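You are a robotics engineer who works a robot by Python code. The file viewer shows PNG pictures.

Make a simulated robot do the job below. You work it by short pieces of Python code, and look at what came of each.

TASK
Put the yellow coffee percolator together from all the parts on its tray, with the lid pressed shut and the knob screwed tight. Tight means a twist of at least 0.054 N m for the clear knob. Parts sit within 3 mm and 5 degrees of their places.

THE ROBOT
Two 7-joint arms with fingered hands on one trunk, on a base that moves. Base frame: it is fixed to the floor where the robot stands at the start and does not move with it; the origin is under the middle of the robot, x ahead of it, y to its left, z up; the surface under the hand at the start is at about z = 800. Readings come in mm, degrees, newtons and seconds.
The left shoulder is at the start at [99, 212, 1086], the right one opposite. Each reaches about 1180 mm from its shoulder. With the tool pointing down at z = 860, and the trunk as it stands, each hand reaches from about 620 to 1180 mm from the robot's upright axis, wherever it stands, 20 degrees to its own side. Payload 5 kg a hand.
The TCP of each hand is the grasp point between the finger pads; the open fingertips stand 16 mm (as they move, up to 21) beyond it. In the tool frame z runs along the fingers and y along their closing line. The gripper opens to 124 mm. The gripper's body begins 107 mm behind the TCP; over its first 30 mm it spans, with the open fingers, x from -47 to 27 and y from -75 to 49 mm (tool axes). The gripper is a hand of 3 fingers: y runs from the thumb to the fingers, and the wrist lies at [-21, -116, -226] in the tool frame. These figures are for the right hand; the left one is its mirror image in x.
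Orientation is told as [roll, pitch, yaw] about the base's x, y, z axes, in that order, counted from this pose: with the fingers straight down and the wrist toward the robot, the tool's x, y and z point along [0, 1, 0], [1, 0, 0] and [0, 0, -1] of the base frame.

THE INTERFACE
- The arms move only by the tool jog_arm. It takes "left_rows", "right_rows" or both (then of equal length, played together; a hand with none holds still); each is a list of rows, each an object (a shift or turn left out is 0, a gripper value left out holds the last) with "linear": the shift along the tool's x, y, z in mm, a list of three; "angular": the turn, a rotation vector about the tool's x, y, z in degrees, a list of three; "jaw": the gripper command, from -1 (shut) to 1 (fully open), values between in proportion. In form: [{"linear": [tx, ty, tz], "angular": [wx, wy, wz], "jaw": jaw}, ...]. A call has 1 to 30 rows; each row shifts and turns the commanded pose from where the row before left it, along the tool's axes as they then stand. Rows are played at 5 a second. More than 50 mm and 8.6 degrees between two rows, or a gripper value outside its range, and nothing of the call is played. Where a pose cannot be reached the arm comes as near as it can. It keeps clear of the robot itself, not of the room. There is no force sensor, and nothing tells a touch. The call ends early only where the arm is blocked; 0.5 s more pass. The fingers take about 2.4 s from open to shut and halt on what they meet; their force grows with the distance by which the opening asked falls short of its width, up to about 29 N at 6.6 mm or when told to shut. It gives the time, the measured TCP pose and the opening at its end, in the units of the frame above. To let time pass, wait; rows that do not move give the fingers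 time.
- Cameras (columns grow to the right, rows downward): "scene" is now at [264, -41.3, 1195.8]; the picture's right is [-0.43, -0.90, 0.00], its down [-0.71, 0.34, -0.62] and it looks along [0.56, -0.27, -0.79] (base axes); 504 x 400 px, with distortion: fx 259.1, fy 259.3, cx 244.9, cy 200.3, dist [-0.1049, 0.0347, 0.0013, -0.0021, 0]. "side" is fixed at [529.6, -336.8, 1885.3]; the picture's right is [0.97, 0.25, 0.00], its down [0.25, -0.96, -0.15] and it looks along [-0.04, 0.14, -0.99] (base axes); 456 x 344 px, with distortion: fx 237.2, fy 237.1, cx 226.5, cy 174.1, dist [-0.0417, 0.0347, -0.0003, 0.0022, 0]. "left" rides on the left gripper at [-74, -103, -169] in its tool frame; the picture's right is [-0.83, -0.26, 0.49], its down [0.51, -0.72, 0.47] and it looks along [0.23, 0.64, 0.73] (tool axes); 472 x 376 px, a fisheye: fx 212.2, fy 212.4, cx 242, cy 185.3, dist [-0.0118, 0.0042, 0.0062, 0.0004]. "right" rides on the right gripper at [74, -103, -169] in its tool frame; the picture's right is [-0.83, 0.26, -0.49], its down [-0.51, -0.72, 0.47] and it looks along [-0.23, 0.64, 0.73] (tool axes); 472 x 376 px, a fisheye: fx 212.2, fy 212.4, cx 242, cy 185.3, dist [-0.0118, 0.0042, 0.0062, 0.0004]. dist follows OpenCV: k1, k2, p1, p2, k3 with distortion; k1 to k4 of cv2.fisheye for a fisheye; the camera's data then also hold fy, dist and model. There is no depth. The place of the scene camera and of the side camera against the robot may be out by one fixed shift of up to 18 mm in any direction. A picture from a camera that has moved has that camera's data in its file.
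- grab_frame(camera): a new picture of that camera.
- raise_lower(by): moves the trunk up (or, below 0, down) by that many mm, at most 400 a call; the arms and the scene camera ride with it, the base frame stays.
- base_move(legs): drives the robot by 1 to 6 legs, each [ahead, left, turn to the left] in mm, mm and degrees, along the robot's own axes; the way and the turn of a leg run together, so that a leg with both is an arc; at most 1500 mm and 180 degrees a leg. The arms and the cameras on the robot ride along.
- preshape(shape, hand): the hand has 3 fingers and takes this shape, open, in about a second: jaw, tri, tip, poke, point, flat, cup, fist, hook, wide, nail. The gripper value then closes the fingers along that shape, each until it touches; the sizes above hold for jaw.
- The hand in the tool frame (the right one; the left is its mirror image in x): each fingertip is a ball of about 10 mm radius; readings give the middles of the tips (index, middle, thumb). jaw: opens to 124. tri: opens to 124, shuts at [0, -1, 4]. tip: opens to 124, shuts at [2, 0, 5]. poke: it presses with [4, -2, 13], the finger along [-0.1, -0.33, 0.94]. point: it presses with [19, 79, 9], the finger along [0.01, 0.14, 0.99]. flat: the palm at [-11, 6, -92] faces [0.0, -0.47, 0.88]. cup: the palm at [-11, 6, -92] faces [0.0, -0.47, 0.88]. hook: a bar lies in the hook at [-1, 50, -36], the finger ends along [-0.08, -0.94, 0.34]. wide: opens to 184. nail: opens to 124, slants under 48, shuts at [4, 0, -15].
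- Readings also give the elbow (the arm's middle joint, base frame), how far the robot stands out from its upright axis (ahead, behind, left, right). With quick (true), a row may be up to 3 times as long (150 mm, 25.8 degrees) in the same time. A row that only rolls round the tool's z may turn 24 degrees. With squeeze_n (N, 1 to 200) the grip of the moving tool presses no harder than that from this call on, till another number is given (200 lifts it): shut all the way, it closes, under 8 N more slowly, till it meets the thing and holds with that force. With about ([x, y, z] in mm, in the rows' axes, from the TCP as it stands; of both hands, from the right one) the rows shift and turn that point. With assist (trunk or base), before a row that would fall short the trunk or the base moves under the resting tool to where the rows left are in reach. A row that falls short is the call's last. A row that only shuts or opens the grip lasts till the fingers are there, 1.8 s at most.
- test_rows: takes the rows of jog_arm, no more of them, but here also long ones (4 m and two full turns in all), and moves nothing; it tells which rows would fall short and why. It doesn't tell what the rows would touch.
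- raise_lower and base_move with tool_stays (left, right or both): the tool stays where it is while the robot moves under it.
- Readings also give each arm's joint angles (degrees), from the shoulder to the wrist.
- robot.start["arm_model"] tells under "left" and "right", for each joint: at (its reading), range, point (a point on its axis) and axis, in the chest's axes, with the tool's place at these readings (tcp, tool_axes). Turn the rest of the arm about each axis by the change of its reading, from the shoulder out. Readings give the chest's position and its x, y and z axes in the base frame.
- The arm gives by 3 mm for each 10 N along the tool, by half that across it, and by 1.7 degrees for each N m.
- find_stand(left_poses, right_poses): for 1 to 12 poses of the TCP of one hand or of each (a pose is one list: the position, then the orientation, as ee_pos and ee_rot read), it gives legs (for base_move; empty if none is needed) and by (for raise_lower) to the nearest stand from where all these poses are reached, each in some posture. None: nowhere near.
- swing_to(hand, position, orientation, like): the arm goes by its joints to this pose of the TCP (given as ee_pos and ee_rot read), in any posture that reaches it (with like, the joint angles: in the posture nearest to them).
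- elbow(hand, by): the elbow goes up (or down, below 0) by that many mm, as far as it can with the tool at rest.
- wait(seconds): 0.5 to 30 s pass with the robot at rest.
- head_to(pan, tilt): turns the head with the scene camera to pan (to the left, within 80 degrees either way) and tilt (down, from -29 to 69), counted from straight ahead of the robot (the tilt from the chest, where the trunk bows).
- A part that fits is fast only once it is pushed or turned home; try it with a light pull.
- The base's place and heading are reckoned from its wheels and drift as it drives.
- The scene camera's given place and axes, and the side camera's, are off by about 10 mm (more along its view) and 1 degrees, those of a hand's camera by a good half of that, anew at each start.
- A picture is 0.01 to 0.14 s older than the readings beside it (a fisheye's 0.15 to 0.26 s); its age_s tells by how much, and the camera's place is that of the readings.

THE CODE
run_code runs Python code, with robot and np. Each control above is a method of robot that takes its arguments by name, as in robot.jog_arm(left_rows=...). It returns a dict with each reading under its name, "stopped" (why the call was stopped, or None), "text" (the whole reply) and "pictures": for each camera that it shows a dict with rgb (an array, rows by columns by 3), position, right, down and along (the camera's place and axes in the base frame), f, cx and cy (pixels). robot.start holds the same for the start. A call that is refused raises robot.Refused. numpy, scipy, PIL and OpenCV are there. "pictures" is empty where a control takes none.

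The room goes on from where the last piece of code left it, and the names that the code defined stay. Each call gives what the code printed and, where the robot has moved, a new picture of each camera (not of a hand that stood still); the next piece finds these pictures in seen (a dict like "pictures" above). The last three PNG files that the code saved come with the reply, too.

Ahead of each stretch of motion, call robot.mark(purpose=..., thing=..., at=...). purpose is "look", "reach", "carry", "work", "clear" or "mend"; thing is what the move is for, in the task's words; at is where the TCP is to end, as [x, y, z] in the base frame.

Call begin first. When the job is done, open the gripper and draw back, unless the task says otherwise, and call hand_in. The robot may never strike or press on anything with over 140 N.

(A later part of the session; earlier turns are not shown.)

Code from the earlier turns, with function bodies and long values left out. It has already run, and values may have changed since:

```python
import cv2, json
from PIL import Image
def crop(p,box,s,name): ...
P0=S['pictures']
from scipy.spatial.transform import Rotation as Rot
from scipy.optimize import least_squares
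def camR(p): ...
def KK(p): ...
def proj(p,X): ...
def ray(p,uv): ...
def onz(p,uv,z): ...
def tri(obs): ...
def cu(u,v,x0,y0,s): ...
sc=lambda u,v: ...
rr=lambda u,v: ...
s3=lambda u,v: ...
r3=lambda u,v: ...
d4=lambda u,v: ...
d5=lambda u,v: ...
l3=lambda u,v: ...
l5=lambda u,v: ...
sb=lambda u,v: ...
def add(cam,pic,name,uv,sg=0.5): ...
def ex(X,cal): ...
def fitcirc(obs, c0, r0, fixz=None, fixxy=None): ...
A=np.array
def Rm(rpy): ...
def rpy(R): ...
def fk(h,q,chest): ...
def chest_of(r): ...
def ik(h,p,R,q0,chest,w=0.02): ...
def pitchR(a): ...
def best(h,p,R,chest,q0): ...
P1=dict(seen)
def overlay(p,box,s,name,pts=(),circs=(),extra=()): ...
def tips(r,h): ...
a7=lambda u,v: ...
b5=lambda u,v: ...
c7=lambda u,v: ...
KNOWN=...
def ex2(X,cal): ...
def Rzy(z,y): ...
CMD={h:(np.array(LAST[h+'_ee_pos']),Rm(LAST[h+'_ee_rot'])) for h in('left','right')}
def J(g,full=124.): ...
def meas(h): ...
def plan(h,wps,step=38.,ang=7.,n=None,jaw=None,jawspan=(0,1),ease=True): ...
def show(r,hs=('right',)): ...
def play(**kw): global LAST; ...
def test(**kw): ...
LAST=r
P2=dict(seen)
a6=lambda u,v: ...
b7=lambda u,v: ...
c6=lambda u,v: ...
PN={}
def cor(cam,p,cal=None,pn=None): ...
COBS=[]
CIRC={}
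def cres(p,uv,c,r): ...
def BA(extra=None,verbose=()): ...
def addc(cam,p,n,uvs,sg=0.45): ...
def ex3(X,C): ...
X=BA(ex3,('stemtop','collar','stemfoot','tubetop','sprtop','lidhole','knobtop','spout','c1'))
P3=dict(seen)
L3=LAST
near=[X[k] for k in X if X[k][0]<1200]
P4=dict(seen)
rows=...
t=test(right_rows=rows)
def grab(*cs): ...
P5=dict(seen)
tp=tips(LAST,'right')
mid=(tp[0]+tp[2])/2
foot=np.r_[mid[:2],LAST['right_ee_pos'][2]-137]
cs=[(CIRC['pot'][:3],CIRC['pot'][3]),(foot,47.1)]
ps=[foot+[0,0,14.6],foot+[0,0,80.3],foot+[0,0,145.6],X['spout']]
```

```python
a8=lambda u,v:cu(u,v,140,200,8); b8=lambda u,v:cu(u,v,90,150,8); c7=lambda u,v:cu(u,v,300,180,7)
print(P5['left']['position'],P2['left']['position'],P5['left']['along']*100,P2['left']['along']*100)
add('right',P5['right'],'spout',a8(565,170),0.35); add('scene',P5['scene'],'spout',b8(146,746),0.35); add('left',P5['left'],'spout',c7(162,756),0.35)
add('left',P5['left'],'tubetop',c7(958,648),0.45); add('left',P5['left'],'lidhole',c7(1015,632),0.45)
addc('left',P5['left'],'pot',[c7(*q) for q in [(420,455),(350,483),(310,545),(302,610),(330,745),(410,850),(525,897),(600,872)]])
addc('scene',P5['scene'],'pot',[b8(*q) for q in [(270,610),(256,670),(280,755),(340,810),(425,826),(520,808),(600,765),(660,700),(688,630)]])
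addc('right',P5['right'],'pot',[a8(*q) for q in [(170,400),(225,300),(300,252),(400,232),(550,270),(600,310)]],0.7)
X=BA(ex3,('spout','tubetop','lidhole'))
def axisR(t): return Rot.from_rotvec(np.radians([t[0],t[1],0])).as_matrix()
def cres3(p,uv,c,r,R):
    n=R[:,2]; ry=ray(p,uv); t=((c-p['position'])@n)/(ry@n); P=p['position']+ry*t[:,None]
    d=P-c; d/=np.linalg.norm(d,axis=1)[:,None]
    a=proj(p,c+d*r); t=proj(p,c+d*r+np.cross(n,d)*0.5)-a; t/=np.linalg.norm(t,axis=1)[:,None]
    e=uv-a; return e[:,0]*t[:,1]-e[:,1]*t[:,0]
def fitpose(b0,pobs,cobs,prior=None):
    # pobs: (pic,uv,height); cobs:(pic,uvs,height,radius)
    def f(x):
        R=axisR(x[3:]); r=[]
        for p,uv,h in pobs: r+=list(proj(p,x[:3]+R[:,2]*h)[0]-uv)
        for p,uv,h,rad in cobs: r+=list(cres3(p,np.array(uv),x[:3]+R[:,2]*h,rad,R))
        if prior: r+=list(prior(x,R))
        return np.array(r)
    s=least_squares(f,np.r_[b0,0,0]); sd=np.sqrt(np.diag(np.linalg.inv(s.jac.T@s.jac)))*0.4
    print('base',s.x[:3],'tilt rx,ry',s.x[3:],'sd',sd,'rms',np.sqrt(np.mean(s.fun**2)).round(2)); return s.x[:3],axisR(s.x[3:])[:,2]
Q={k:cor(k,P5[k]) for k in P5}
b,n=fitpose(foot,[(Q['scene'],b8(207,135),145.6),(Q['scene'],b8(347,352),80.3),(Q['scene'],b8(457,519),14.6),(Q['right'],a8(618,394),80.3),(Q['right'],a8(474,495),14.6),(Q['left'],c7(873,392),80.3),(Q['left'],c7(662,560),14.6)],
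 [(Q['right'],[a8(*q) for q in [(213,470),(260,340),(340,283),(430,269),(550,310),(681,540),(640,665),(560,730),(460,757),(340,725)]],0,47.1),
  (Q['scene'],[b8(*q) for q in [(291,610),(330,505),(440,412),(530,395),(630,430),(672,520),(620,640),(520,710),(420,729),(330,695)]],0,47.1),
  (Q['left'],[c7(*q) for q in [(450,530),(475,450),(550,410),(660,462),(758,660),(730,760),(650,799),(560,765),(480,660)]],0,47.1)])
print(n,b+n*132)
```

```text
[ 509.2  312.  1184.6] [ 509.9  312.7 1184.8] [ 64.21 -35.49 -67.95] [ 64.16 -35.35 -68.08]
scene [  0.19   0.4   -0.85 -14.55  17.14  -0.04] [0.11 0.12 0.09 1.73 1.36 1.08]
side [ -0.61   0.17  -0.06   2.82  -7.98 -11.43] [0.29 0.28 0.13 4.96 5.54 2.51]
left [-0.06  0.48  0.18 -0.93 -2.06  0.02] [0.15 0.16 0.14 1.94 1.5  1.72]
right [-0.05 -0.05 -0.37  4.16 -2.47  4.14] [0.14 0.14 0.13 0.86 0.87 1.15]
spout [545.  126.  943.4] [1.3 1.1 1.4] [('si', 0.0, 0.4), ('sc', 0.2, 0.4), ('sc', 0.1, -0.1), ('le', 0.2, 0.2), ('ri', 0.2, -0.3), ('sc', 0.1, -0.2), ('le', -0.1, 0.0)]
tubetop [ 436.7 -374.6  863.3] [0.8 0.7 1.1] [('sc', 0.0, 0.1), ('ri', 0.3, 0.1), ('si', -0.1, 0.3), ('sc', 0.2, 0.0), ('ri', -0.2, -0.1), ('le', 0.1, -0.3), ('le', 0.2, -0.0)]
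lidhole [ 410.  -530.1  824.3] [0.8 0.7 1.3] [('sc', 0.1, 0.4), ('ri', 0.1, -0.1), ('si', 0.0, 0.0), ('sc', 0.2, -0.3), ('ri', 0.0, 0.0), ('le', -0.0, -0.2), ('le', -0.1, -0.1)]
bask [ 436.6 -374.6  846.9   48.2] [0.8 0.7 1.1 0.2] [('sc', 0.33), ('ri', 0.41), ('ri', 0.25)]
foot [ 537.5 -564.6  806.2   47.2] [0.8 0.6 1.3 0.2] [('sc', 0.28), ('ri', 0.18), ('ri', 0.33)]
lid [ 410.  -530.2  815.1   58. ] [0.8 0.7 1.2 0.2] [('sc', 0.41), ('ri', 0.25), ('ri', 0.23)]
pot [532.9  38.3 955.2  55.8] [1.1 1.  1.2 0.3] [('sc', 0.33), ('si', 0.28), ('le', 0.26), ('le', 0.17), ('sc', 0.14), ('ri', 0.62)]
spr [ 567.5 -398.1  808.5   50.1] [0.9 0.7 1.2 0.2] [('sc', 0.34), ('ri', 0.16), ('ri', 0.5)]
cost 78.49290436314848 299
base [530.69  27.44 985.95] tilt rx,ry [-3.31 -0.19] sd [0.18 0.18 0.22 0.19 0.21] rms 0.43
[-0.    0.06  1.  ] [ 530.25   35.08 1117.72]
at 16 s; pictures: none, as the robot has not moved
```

```python
def rotabout(h,pivot,rv,shift=(0,0,0)):
    D=Rot.from_rotvec(np.radians(rv)).as_matrix(); p,R=CMD[h]
    return pivot+D@(p-pivot)+np.array(shift),D@R
def sim(h,rows,q0=None,start=None):
    q=np.array(LAST[h+'_joint angles']) if q0 is None else q0; p,R=start or CMD[h]; out=[]; ch=chest_of(LAST)
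    for w in rows:
        p=p+R@np.array(w.get('linear',[0,0,0])); R=R@Rot.from_rotvec(np.radians(w.get('angular',[0,0,0]))).as_matrix()
        q,e=ik(h,p,R,q,ch); out.append((q,fk(h,q,ch)[2][3],e))
    return out
def align(h,b,n,target):
    # hand pose that puts an object's base b / axis n upright at target
    rv=np.degrees(np.cross(n,[0,0,1])); return rotabout(h,b,rv,np.array(target)-b)
POT=CIRC['pot'][:2].copy()
p1,R1=align('right',b,n,[*POT,975]); p2,R2=align('right',b,n,[*POT,808]); print(p1,p2,rpy(R1))
rows=plan('right',[(p1,R1),(p2,R2)],step=25)
for q,el,e in sim('right',rows): print(q.round(),el.round(),round(e,1))
print(robot.test_rows(right_rows=rows))
```

```text
[ 536.17   40.12 1109.37] [536.17  40.12 942.37] [ 0.48 -3.28 84.99]
[ 74.  24. -37. 123.  79. -95.  -8.] [ 423. -390. 1027.] 0.0
[ 72.  25. -38. 123.  77. -93.  -9.] [ 412. -395. 1015.] 0.0
[ 70.  26. -38. 123.  76. -92. -11.] [ 400. -399. 1003.] 0.0
[ 68.  26. -39. 123.  74. -91. -13.] [ 388. -404.  992.] 0.0
[ 65.  27. -40. 123.  73. -89. -14.] [ 376. -408.  981.] 0.0
[ 63.  27. -41. 122.  71. -87. -16.] [ 363. -412.  971.] 0.0
[ 61.  28. -41. 122.  70. -86. -18.] [ 351. -415.  962.] 0.0
[ 60.  28. -42. 121.  69. -84. -19.] [ 341. -418.  955.] 0.0
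[ 59.  28. -42. 121.  68. -84. -20.] [ 337. -419.  952.] 0.0
{'stopped': None, 'text': 'every row is in reach\nright fingertips at the last pose, as now bent (base frame): [[533.0, 49.0, 938.0], [549.0, 31.0, 1014.0], [534.0, 27.0, 939.0]]', 'every row is in reach': '', 'right fingertips at the last pose, as now bent (base frame)': [[533.0, 49.0, 938.0], [549.0, 31.0, 1014.0], [534.0, 27.0, 939.0]], 'pictures': {}}
at 16 s; pictures: scene, side
```

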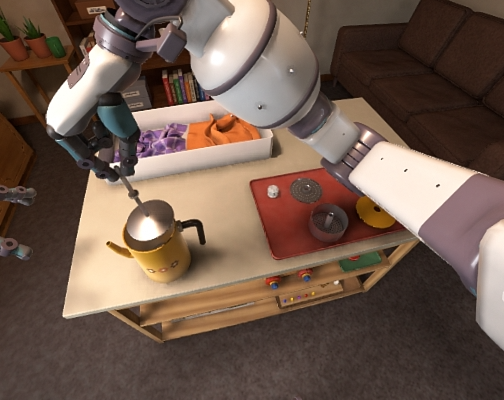

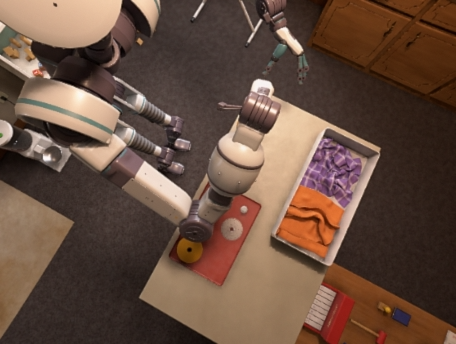

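```python
p2,R2=align('right',b,n,[*POT,822])
robot.mark(purpose="carry",thing="pump stem",at=[536,40,941])
play(right_rows=plan('right',[(p1,R1),(p2,R2)],step=24))
P6=dict(seen)
```

```text
t 18.5 stopped None
right [536.0, 38.7, 955.8] [0.5, -3.4, 84.8] cmd [536.2  40.1 956.4] [ 0.5 -3.3 85. ] gap 3.2 [[4.5, 9.4, 5.5], [-12.9, -2.3, -71.3], [1.3, -12.7, 3.1]] q [60.2, 28.2, -41.7, 121.3, 69.0, -84.6, -18.8] elbow [342.1, -418.6, 956.6]
at 19 s; pictures: scene, right, side
```

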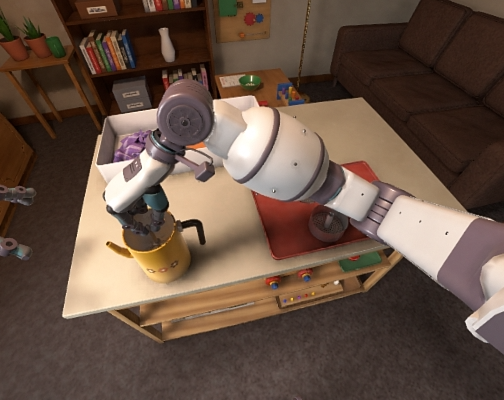

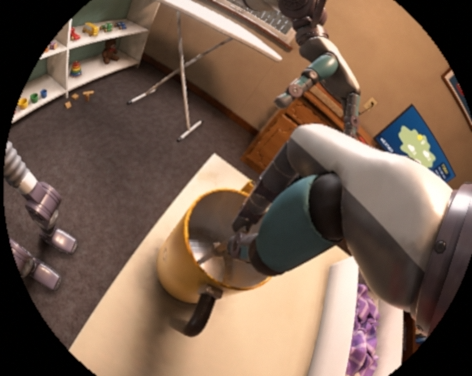

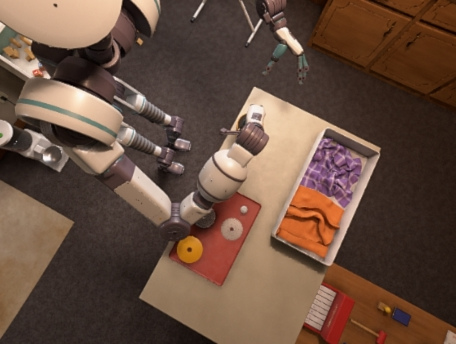

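```python
P6=dict(seen); P6.update(grab('left')); L6=LAST
foot=np.r_[POT,822]
cs=[(CIRC['pot'][:3],CIRC['pot'][3]),(foot,47.1)]; ps=[foot+[0,0,14.6],foot+[0,0,80.3],foot+[0,0,145.6],X['spout']]
overlay(cor('right',P6['right']),(150,150,310,320),7,'a.png',pts=ps,circs=cs)
overlay(cor('scene',P6['scene']),(90,170,215,290),8,'b.png',pts=ps,circs=cs)
overlay(cor('left',P6['left']),(300,210,440,330),8,'c.png',pts=ps,circs=cs)
```

```text
at 19 s; pictures: a.png, b.png, c.png
```

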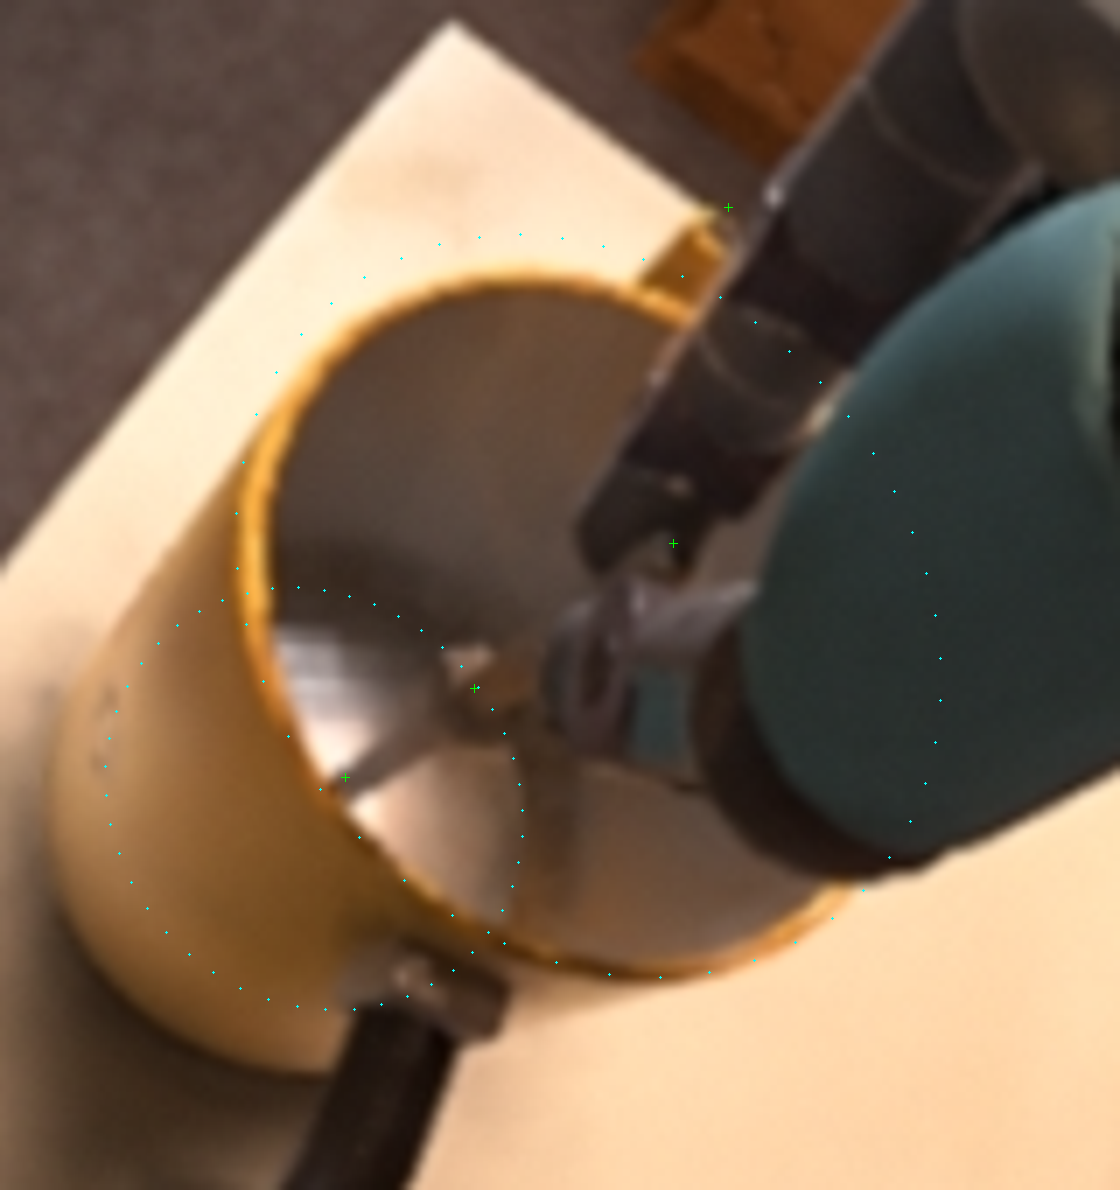

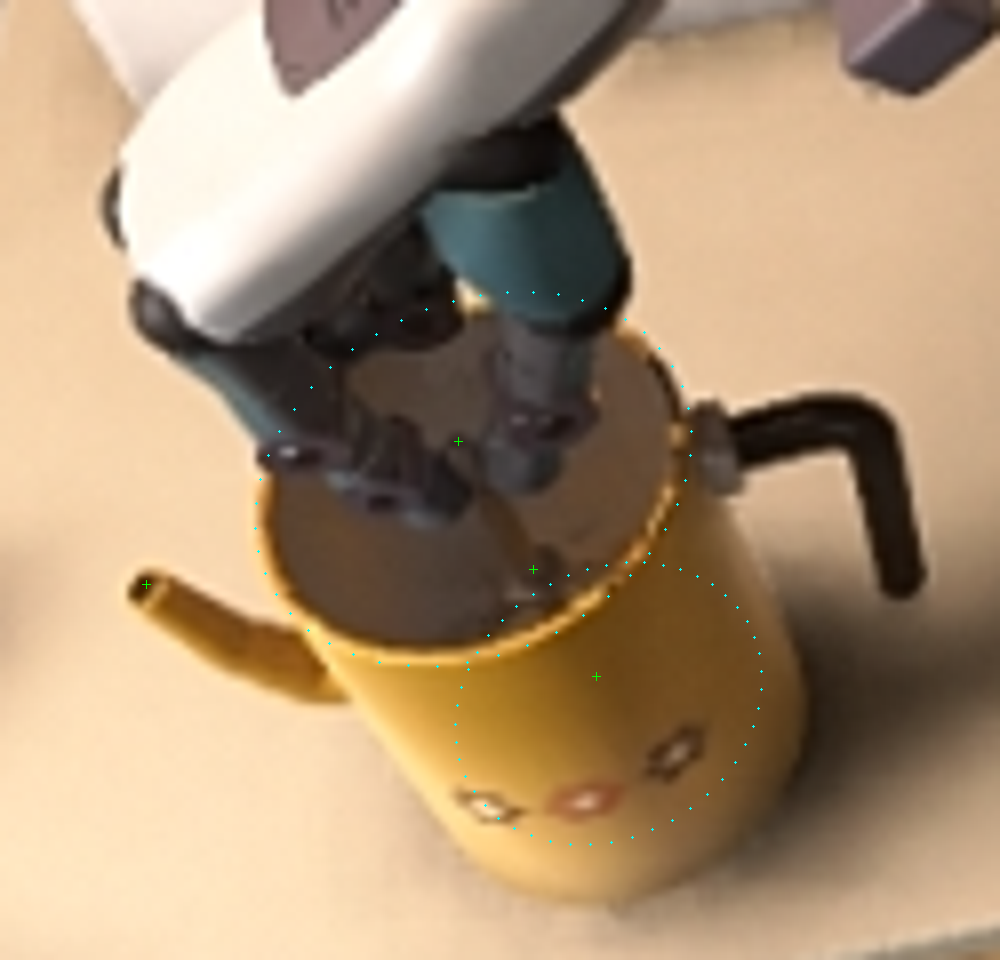

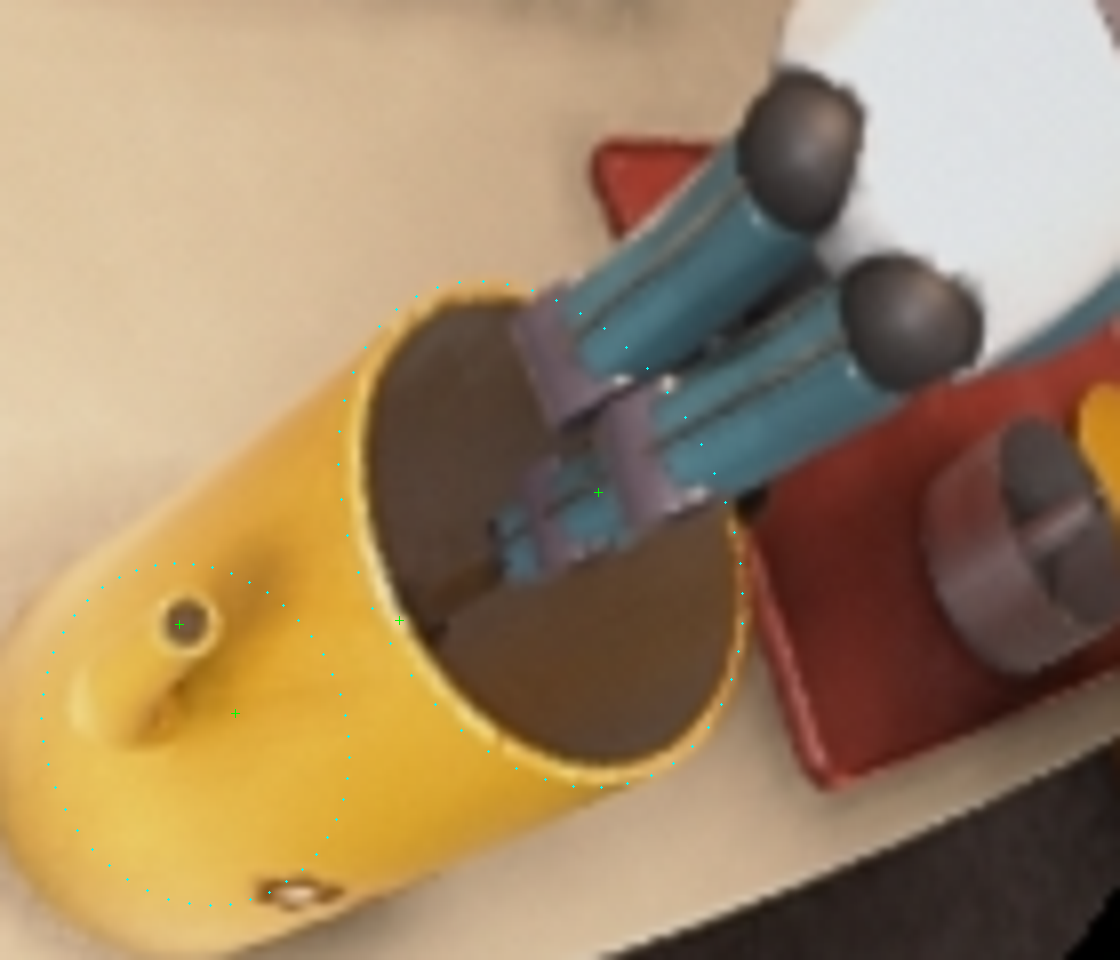

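```python
old=P6['right']; P6.update(grab('right')); print(old['position'],P6['right']['position'],old['age_s'],np.abs(old['rgb'].astype(int)-P6['right']['rgb']).mean())
overlay(cor('right',P6['right']),(150,150,310,320),7,'a.png',pts=ps,circs=cs)
```

```text
[ 454.   -66.8 1119.9] [ 454.   -66.8 1119.9] 0.249 9.098237092799616
at 19 s; pictures: a.png
```

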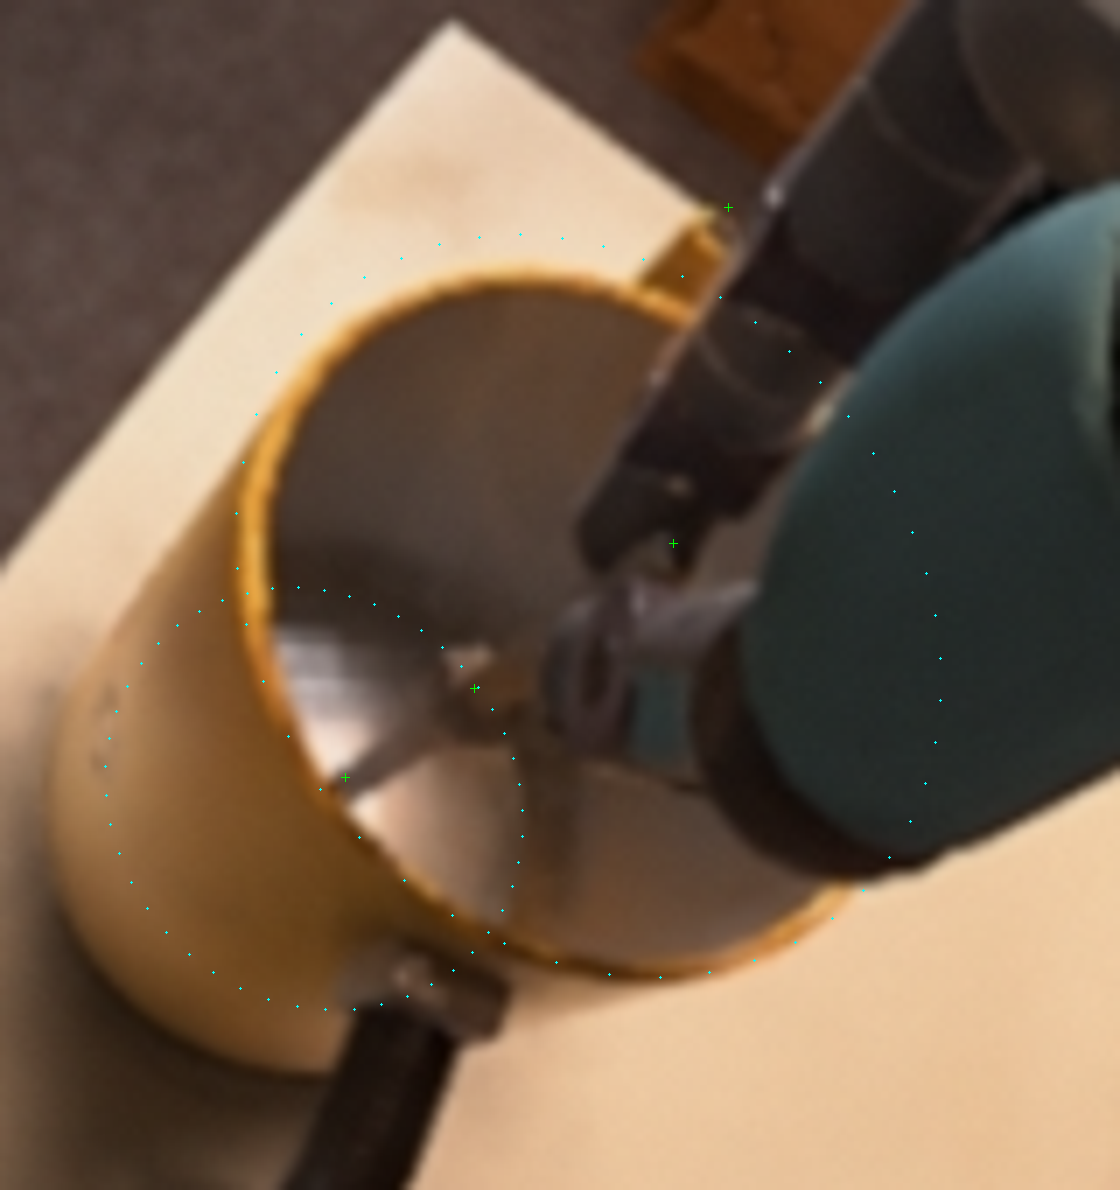

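```python
from scipy.ndimage import map_coordinates, gaussian_filter1d
def edges(p,c,r,chan,sign=1,w=3.,R=np.eye(3),n=48,arc=None,minq=8):
    """strongest edge along the outward normal; sign=+1: chan rises outward"""
    img=chan(p['rgb'].astype(float)); a=np.linspace(0,2*np.pi,n,endpoint=False)
    if arc is not None: a=np.radians(np.linspace(arc[0],arc[1],n))
    d=np.c_[np.cos(a),np.sin(a),0*a]@R.T; c=np.array(c,float)
    u=proj(p,c+r*d); t=proj(p,c+r*d+np.cross(R[:,2],d)*.3)-u; t/=np.linalg.norm(t,axis=1)[:,None]
    nn=np.c_[t[:,1],-t[:,0]]; nn*=np.sign(np.sum(nn*(proj(p,c+(r+1)*d)-u),axis=1))[:,None]
    s=np.arange(-w-1,w+1.01,.1); out=[]
    for ui,ni,ti in zip(u,nn,t):
        pr=np.mean([map_coordinates(img,(ui+s[:,None]*ni+k*ti).T[::-1],order=3,mode='nearest',prefilter=True) for k in(-.7,0,.7)],axis=0)
        g=gaussian_filter1d(pr,4,order=1)*10; g=np.abs(g) if sign==0 else g*sign
        j=10+np.argmax(g[10:-10])
        if 10<j<len(s)-11 and g[j]>minq: out.append(ui+s[j]*ni)
    return np.array(out)
yel=lambda im: im[...,0]-im[...,2]
lum=lambda im: im.mean(axis=2)
def inl(p,uv,c,r,thr=0.6):
    keep=np.ones(len(uv),bool)
    for it in range(6):
        s=least_squares(lambda x:cres(p,uv,np.r_[x[:2],c[2]],x[2]),[c[0],c[1],r],loss='cauchy',f_scale=.3)
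        keep=np.abs(s.fun)<thr
    return uv[keep],s.x
def dots(im,uv,box,s,col=(255,0,0)):
    for u in (np.array(uv)-box[:2]+.5)*s-.5: cv2.circle(im,(int(round(u[0])),int(round(u[1]))),2,col,-1)
    return im
RIM=[]; ims=[]
for cam,p in (('scene',P0['scene']),('scene',P1['scene']),('left',P2['left']),('left',P6['left']),('scene',P6['scene']),('right',P6['right'])):
    q=cor(cam,p); uv=edges(q,[532.9,37.5,955],51.5,yel,1,w=3); uv,x=inl(q,uv,[532.9,37.5,955],51.5); print(cam,len(uv),x); RIM.append((cam,p,uv))
    c=proj(q,[532.9,37.5,955])[0].astype(int); box=(c[0]-60,c[1]-60,c[0]+60,c[1]+60); ims.append(dots(overlay(q,box,4,None),uv,box,4))
Image.fromarray(np.vstack([np.hstack(ims[:3]),np.hstack(ims[3:])])).save('a.png')
```

```text
scene 41 [534.81  39.31  52.1 ]
scene 46 [532.64  39.68  51.29]
left 36 [532.79  39.15  51.08]
left 34 [532.24  36.9   51.17]
scene 30 [532.88  39.43  50.79]
right 18 [532.01  34.15  49.89]
at 19 s; pictures: a.png
```

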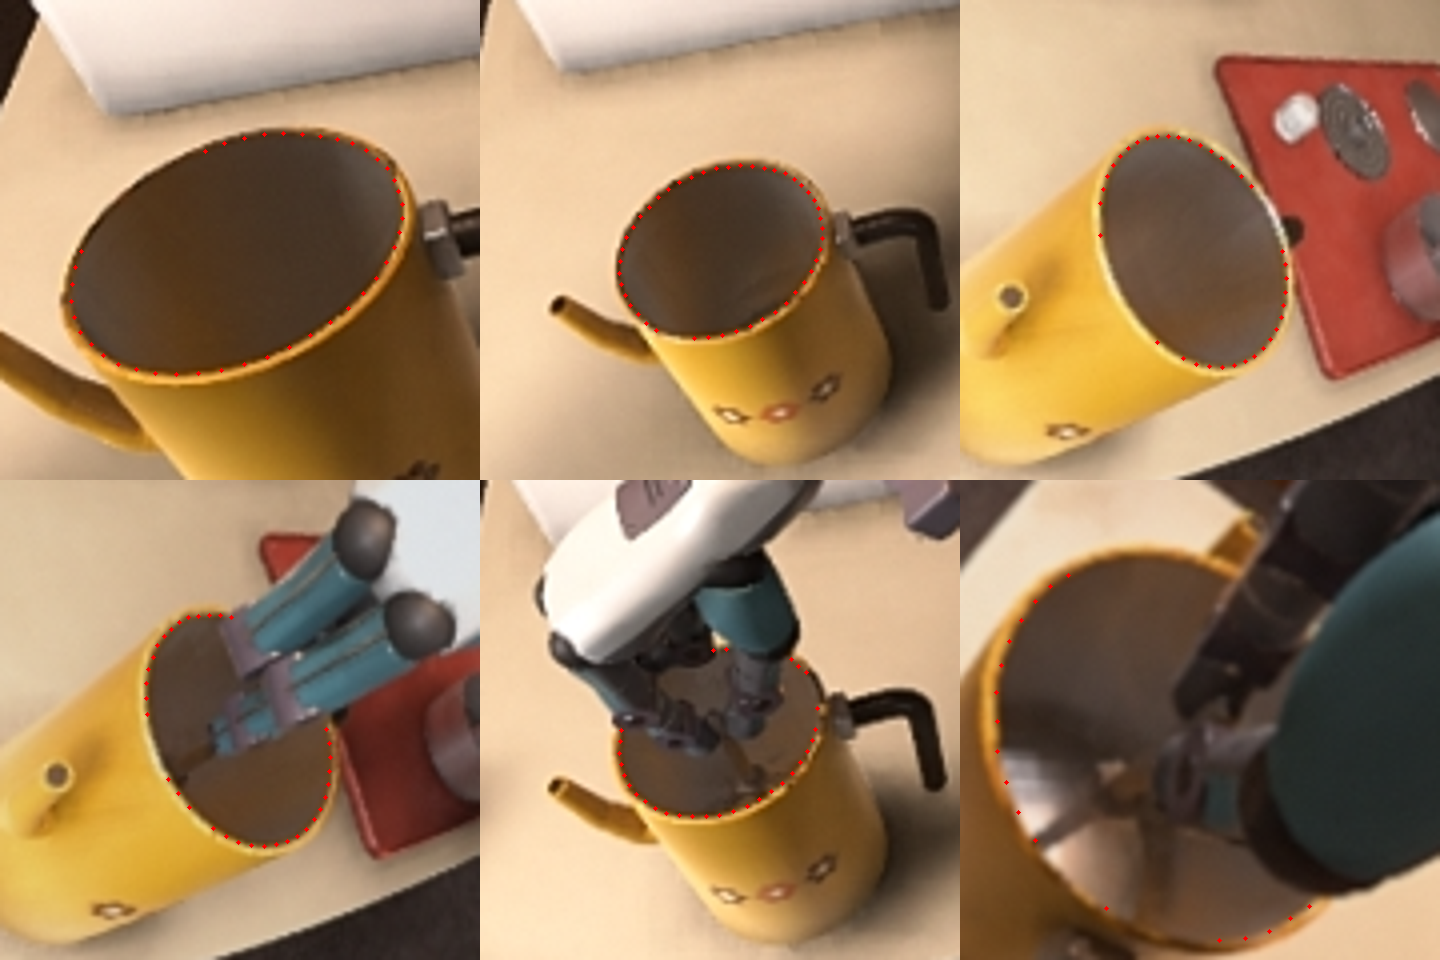

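```python
q=cor('right',P6['right']); uv=edges(q,[532,34.2,955],50,yel,1,w=2,n=72); uv,x=inl(q,uv,[532,34.2,955],50); print(len(uv),x); RIM[-1]=('right',P6['right'],uv)
COBS[:]=[o for o in COBS if o[2]!='pot']; CIRC['pot']=A([533,37.5,953,51.])
for cam,p,uv in RIM: addc(cam,p,'pot',uv,0.6)
add('left',P6['left'],'spout',cu(187,622,300,210,8),0.35); add('scene',P6['scene'],'spout',cu(143,587,90,170,8),0.35)
e6=lambda u,v:cu(u,v,140,170,6)
add('right',P3['right'],'stemtop',e6(652,364),0.35); add('right',P3['right'],'collar',e6(480,464),0.35); add('right',P3['right'],'stemfoot',e6(374,532),0.35)
KNOWN.append(('right',P3['right'],tips(L3,'right')[0],e6(638,270),1.0))
X=BA(ex3,('spout','stemtop','tubetop','sprtop','lidhole','knobtop'))
for k in P6: print(k,PN.get(id(P6[k])))
Q={k:cor(k,P6[k]) for k in P6}; g7=lambda u,v:cu(u,v,150,150,7)
b,n=fitpose(foot,[(Q['scene'],cu(462,452,90,170,8),145.6),(Q['scene'],cu(533,580,90,170,8),80.3),(Q['right'],g7(481,697),80.3),(Q['right'],g7(342,793),14.6),(Q['right'],g7(668,552),145.6)],[],prior=lambda x,R:[(x[2]-(LAST['right_ee_pos'][2]-134.4))/1.0])
print(n,b+n*132,tips(LAST,'right'))
```

```text
43 [532.06  34.18  49.89]
scene [ -0.     0.15  -0.82 -16.24  18.88   3.6 ] [0.1  0.1  0.07 1.31 1.17 0.95]
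side [-0.44  0.22 -0.23  5.1  -9.3  -7.19] [0.3  0.28 0.14 5.27 5.62 3.06]
left [-0.2   0.42  0.14 -0.8  -1.37  0.98] [0.14 0.13 0.12 1.67 1.21 1.39]
right [ 0.1  -0.16 -0.33  3.79 -3.59  3.64] [0.12 0.12 0.12 0.71 0.72 0.93]
spout [545.6 124.1 941.6] [0.9 0.9 1.3] [('si', -0.3, 0.2), ('sc', -0.5, -0.2), ('sc', -0.2, 0.1), ('le', 0.3, 0.1), ('ri', -0.2, 0.4), ('sc', -0.2, -0.1), ('le', -0.2, -0.0), ('le', -0.1, 0.2), ('sc', 0.0, -0.3)]
stemtop [ 537.7 -564.7  952.2] [0.7 0.5 1. ] [('sc', 0.0, -0.6), ('ri', -0.0, 0.7), ('si', -0.3, -0.1), ('sc', 0.0, 0.4), ('ri', 0.4, 0.1), ('le', 0.0, 0.1), ('ri', -0.1, 0.1)]
tubetop [ 437.1 -374.5  863.1] [0.7 0.6 1. ] [('sc', 0.2, -0.0), ('ri', 0.3, 0.1), ('si', -0.3, 0.1), ('sc', 0.0, 0.2), ('ri', -0.1, -0.1), ('le', -0.0, -0.3), ('le', 0.1, -0.0)]
sprtop [ 567.8 -398.7  820.2] [0.8 0.6 1.2] [('sc', 0.2, 0.2), ('ri', -0.3, 0.0), ('si', -0.1, 0.1), ('sc', -0.4, 0.0), ('ri', -0.0, -0.2)]
lidhole [ 410.3 -530.2  824.5] [0.7 0.6 1.2] [('sc', 0.3, 0.4), ('ri', 0.2, -0.1), ('si', -0.1, 0.0), ('sc', 0.2, -0.1), ('ri', 0.1, 0.0), ('le', -0.0, -0.2), ('le', -0.1, -0.1)]
knobtop [ 599.4 -300.2  832. ] [1.  0.9 1.2] [('sc', 0.4, 0.7), ('ri', -0.3, -0.0), ('si', 0.4, -0.2), ('le', 1.0, -0.0), ('sc', -0.0, 0.3), ('ri', 0.5, -0.1), ('le', -0.2, 0.3)]
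bask [ 437.1 -374.6  846.5   48.2] [0.7 0.6 1.  0.2] [('sc', 0.37), ('ri', 0.41), ('ri', 0.24)]
foot [ 537.7 -564.8  806.5   47.2] [0.7 0.5 1.2 0.2] [('sc', 0.31), ('ri', 0.18), ('ri', 0.35)]
lid [ 410.3 -530.3  815.1   58. ] [0.7 0.6 1.1 0.2] [('sc', 0.46), ('ri', 0.26), ('ri', 0.21)]
pot [533.2  37.4 953.9  51.1] [0.8 0.7 1.1 0.2] [('sc', 0.26), ('sc', 0.19), ('le', 0.14), ('le', 0.1), ('sc', 0.29), ('ri', 0.26)]
spr [ 567.8 -398.6  808.4   50. ] [0.8 0.6 1.1 0.2] [('sc', 0.39), ('ri', 0.19), ('ri', 0.49)]
cost 99.35800391851633 486
scene [ 0.01  0.01 -0.   -0.03  0.13 -0.16]
right [-0.16 -0.06 -0.    0.51 -1.07 -0.25]
left [ 0.    0.1  -0.03 -0.4   0.09  0.19]
side None
base [534.44  37.58 821.46] tilt rx,ry [-0.54 -0.73] sd [0.58 0.6  0.38 0.31 0.3 ] rms 0.95
[-0.01  0.01  1.  ] [532.77  38.83 953.44] [[ 532.35   48.78  950.91]
 [ 548.88   30.98 1026.72]
 [ 533.55   26.38  951.96]]
at 19 s; pictures: none, as the robot has not moved
```

```python
robot.mark(purpose="carry",thing="pump stem",at=[535.5,39,940])
play(right_rows=plan('right',[(CMD['right'][0]+[-0.7,0,-16],None)],n=4))
P7=dict(seen); P7.update(grab('right'))
im=[overlay(cor('right',p),(180,190,290,300),6,None) for p in (P6['right'],P7['right'])]
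Image.fromarray(np.hstack(im)).save('a.png')
```

```text
t 19.7 stopped None
right [535.3, 38.0, 942.4] [0.5, -3.4, 84.8] cmd [535.5  40.1 940.4] [ 0.5 -3.3 85. ] gap 3.2 [[4.5, 9.4, 5.5], [-12.9, -2.3, -71.3], [1.3, -12.7, 3.1]] q [59.1, 28.6, -42.2, 120.9, 68.2, -83.5, -19.8] elbow [335.5, -417.9, 948.0]
at 20 s; pictures: scene, right, side, a.png
```

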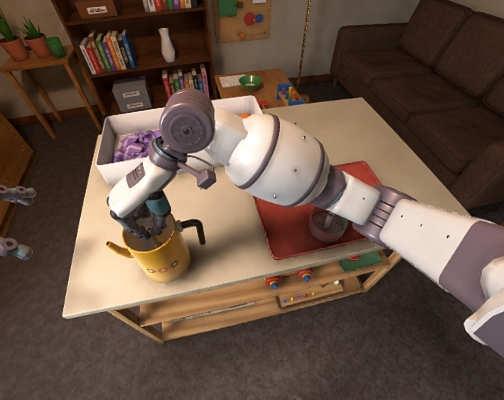

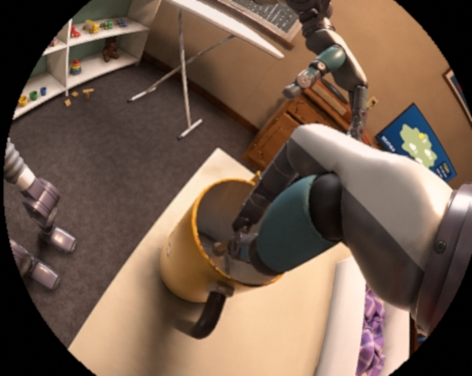

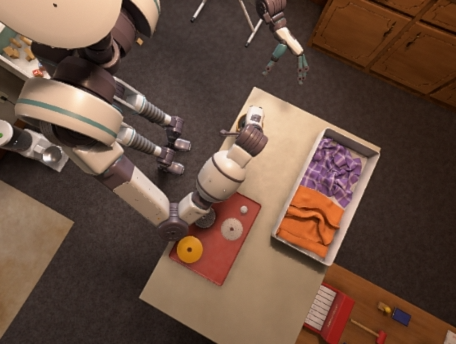

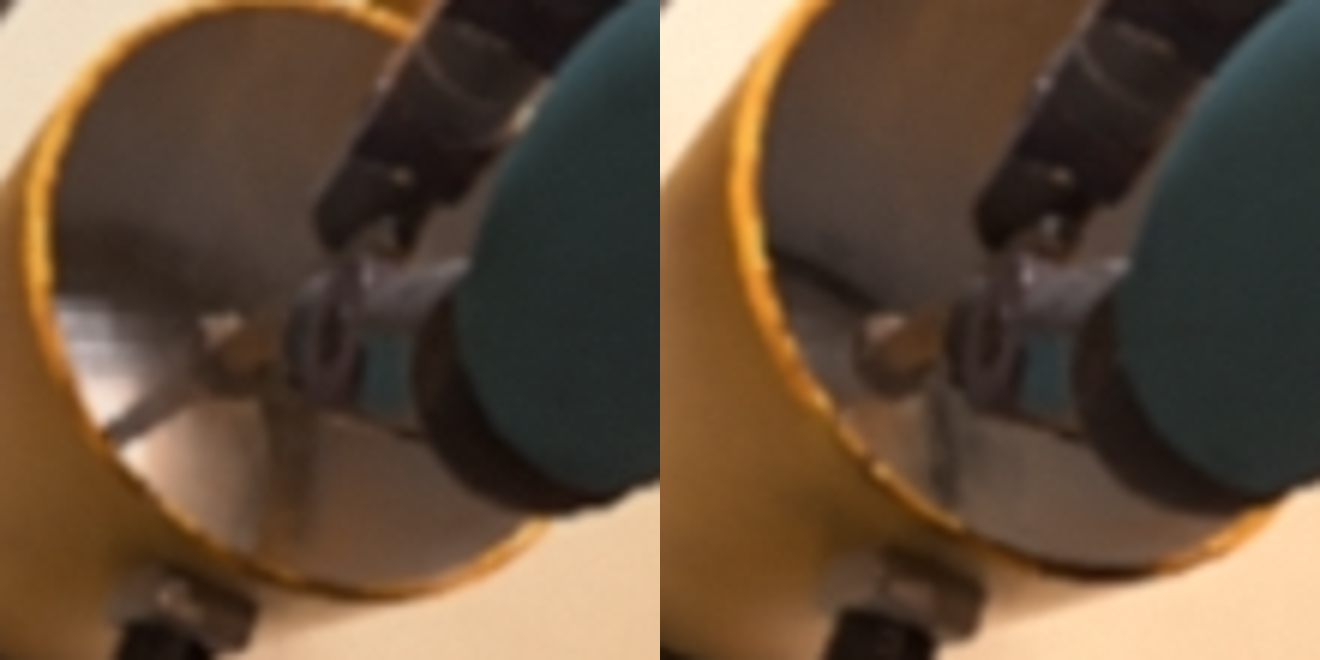

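```python
robot.mark(purpose="clear",thing="pump stem",at=[534,30,1005])
rows=[{'linear':[0,0,-1.0],'jaw':J(7)},{'jaw':J(14)},{'jaw':J(22)},{'jaw':J(28)},{'jaw':J(28)}]
play(right_rows=rows)
play(right_rows=plan('right',[([535,38,975],None),([532,15,1005],[0,0,85])],step=25))
P8=dict(seen)
```

```text
t 22.4 stopped None
right [535.4, 38.1, 942.4] [0.5, -3.4, 84.8] cmd [535.5  40.1 941.4] [ 0.5 -3.3 85. ] gap 26.1 [[0.4, 23.6, 6.1], [-13.0, -4.6, -56.4], [-0.4, -24.5, 2.9]] q [59.1, 28.6, -42.2, 120.9, 68.2, -83.5, -19.8] elbow [335.5, -417.9, 948.0]
t 23.9 stopped None
right [533.3, 13.5, 1006.6] [-0.1, -0.1, 84.8] cmd [ 532.   15. 1005.] [-0.  0. 85.] gap 26.1 [[0.4, 23.6, 6.1], [-13.0, -4.6, -56.4], [-0.4, -24.5, 2.9]] q [64.8, 29.2, -39.6, 123.7, 72.6, -90.8, -15.0] elbow [369.0, -423.7, 979.8]
at 24 s; pictures: scene, right, side
```

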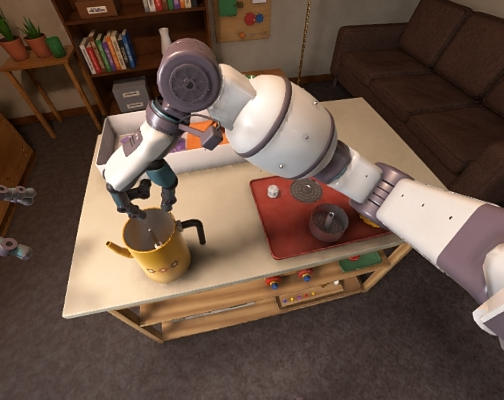

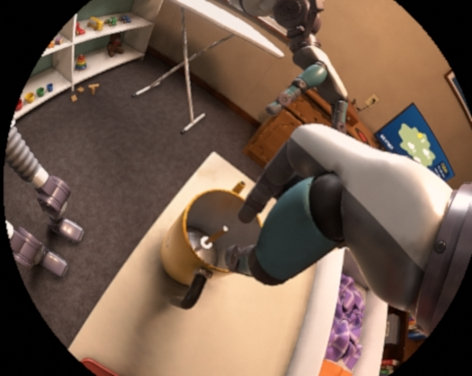

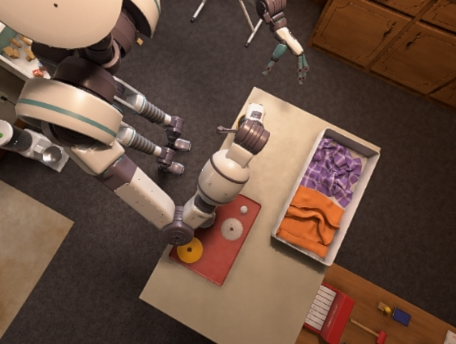

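```python
P8=dict(seen); P8.update(grab('left','right')); L8=LAST
POT=CIRC['pot'][:2].copy(); foot=np.r_[POT,807.5]
cs=[(CIRC['pot'][:3],CIRC['pot'][3]),(foot,47.1)]; ps=[foot+[0,0,14.6],foot+[0,0,80.3],foot+[0,0,145.6],X['spout']]
overlay(cor('right',P8['right']),(160,165,290,295),9,'a.png',pts=ps,circs=cs)
overlay(cor('scene',P8['scene']),(100,190,190,270),10,'b.png',pts=ps,circs=cs)
overlay(cor('left',P8['left']),(310,230,410,320),10,'c.png',pts=ps,circs=cs)
```

```text
at 24 s; pictures: a.png, b.png, c.png
```

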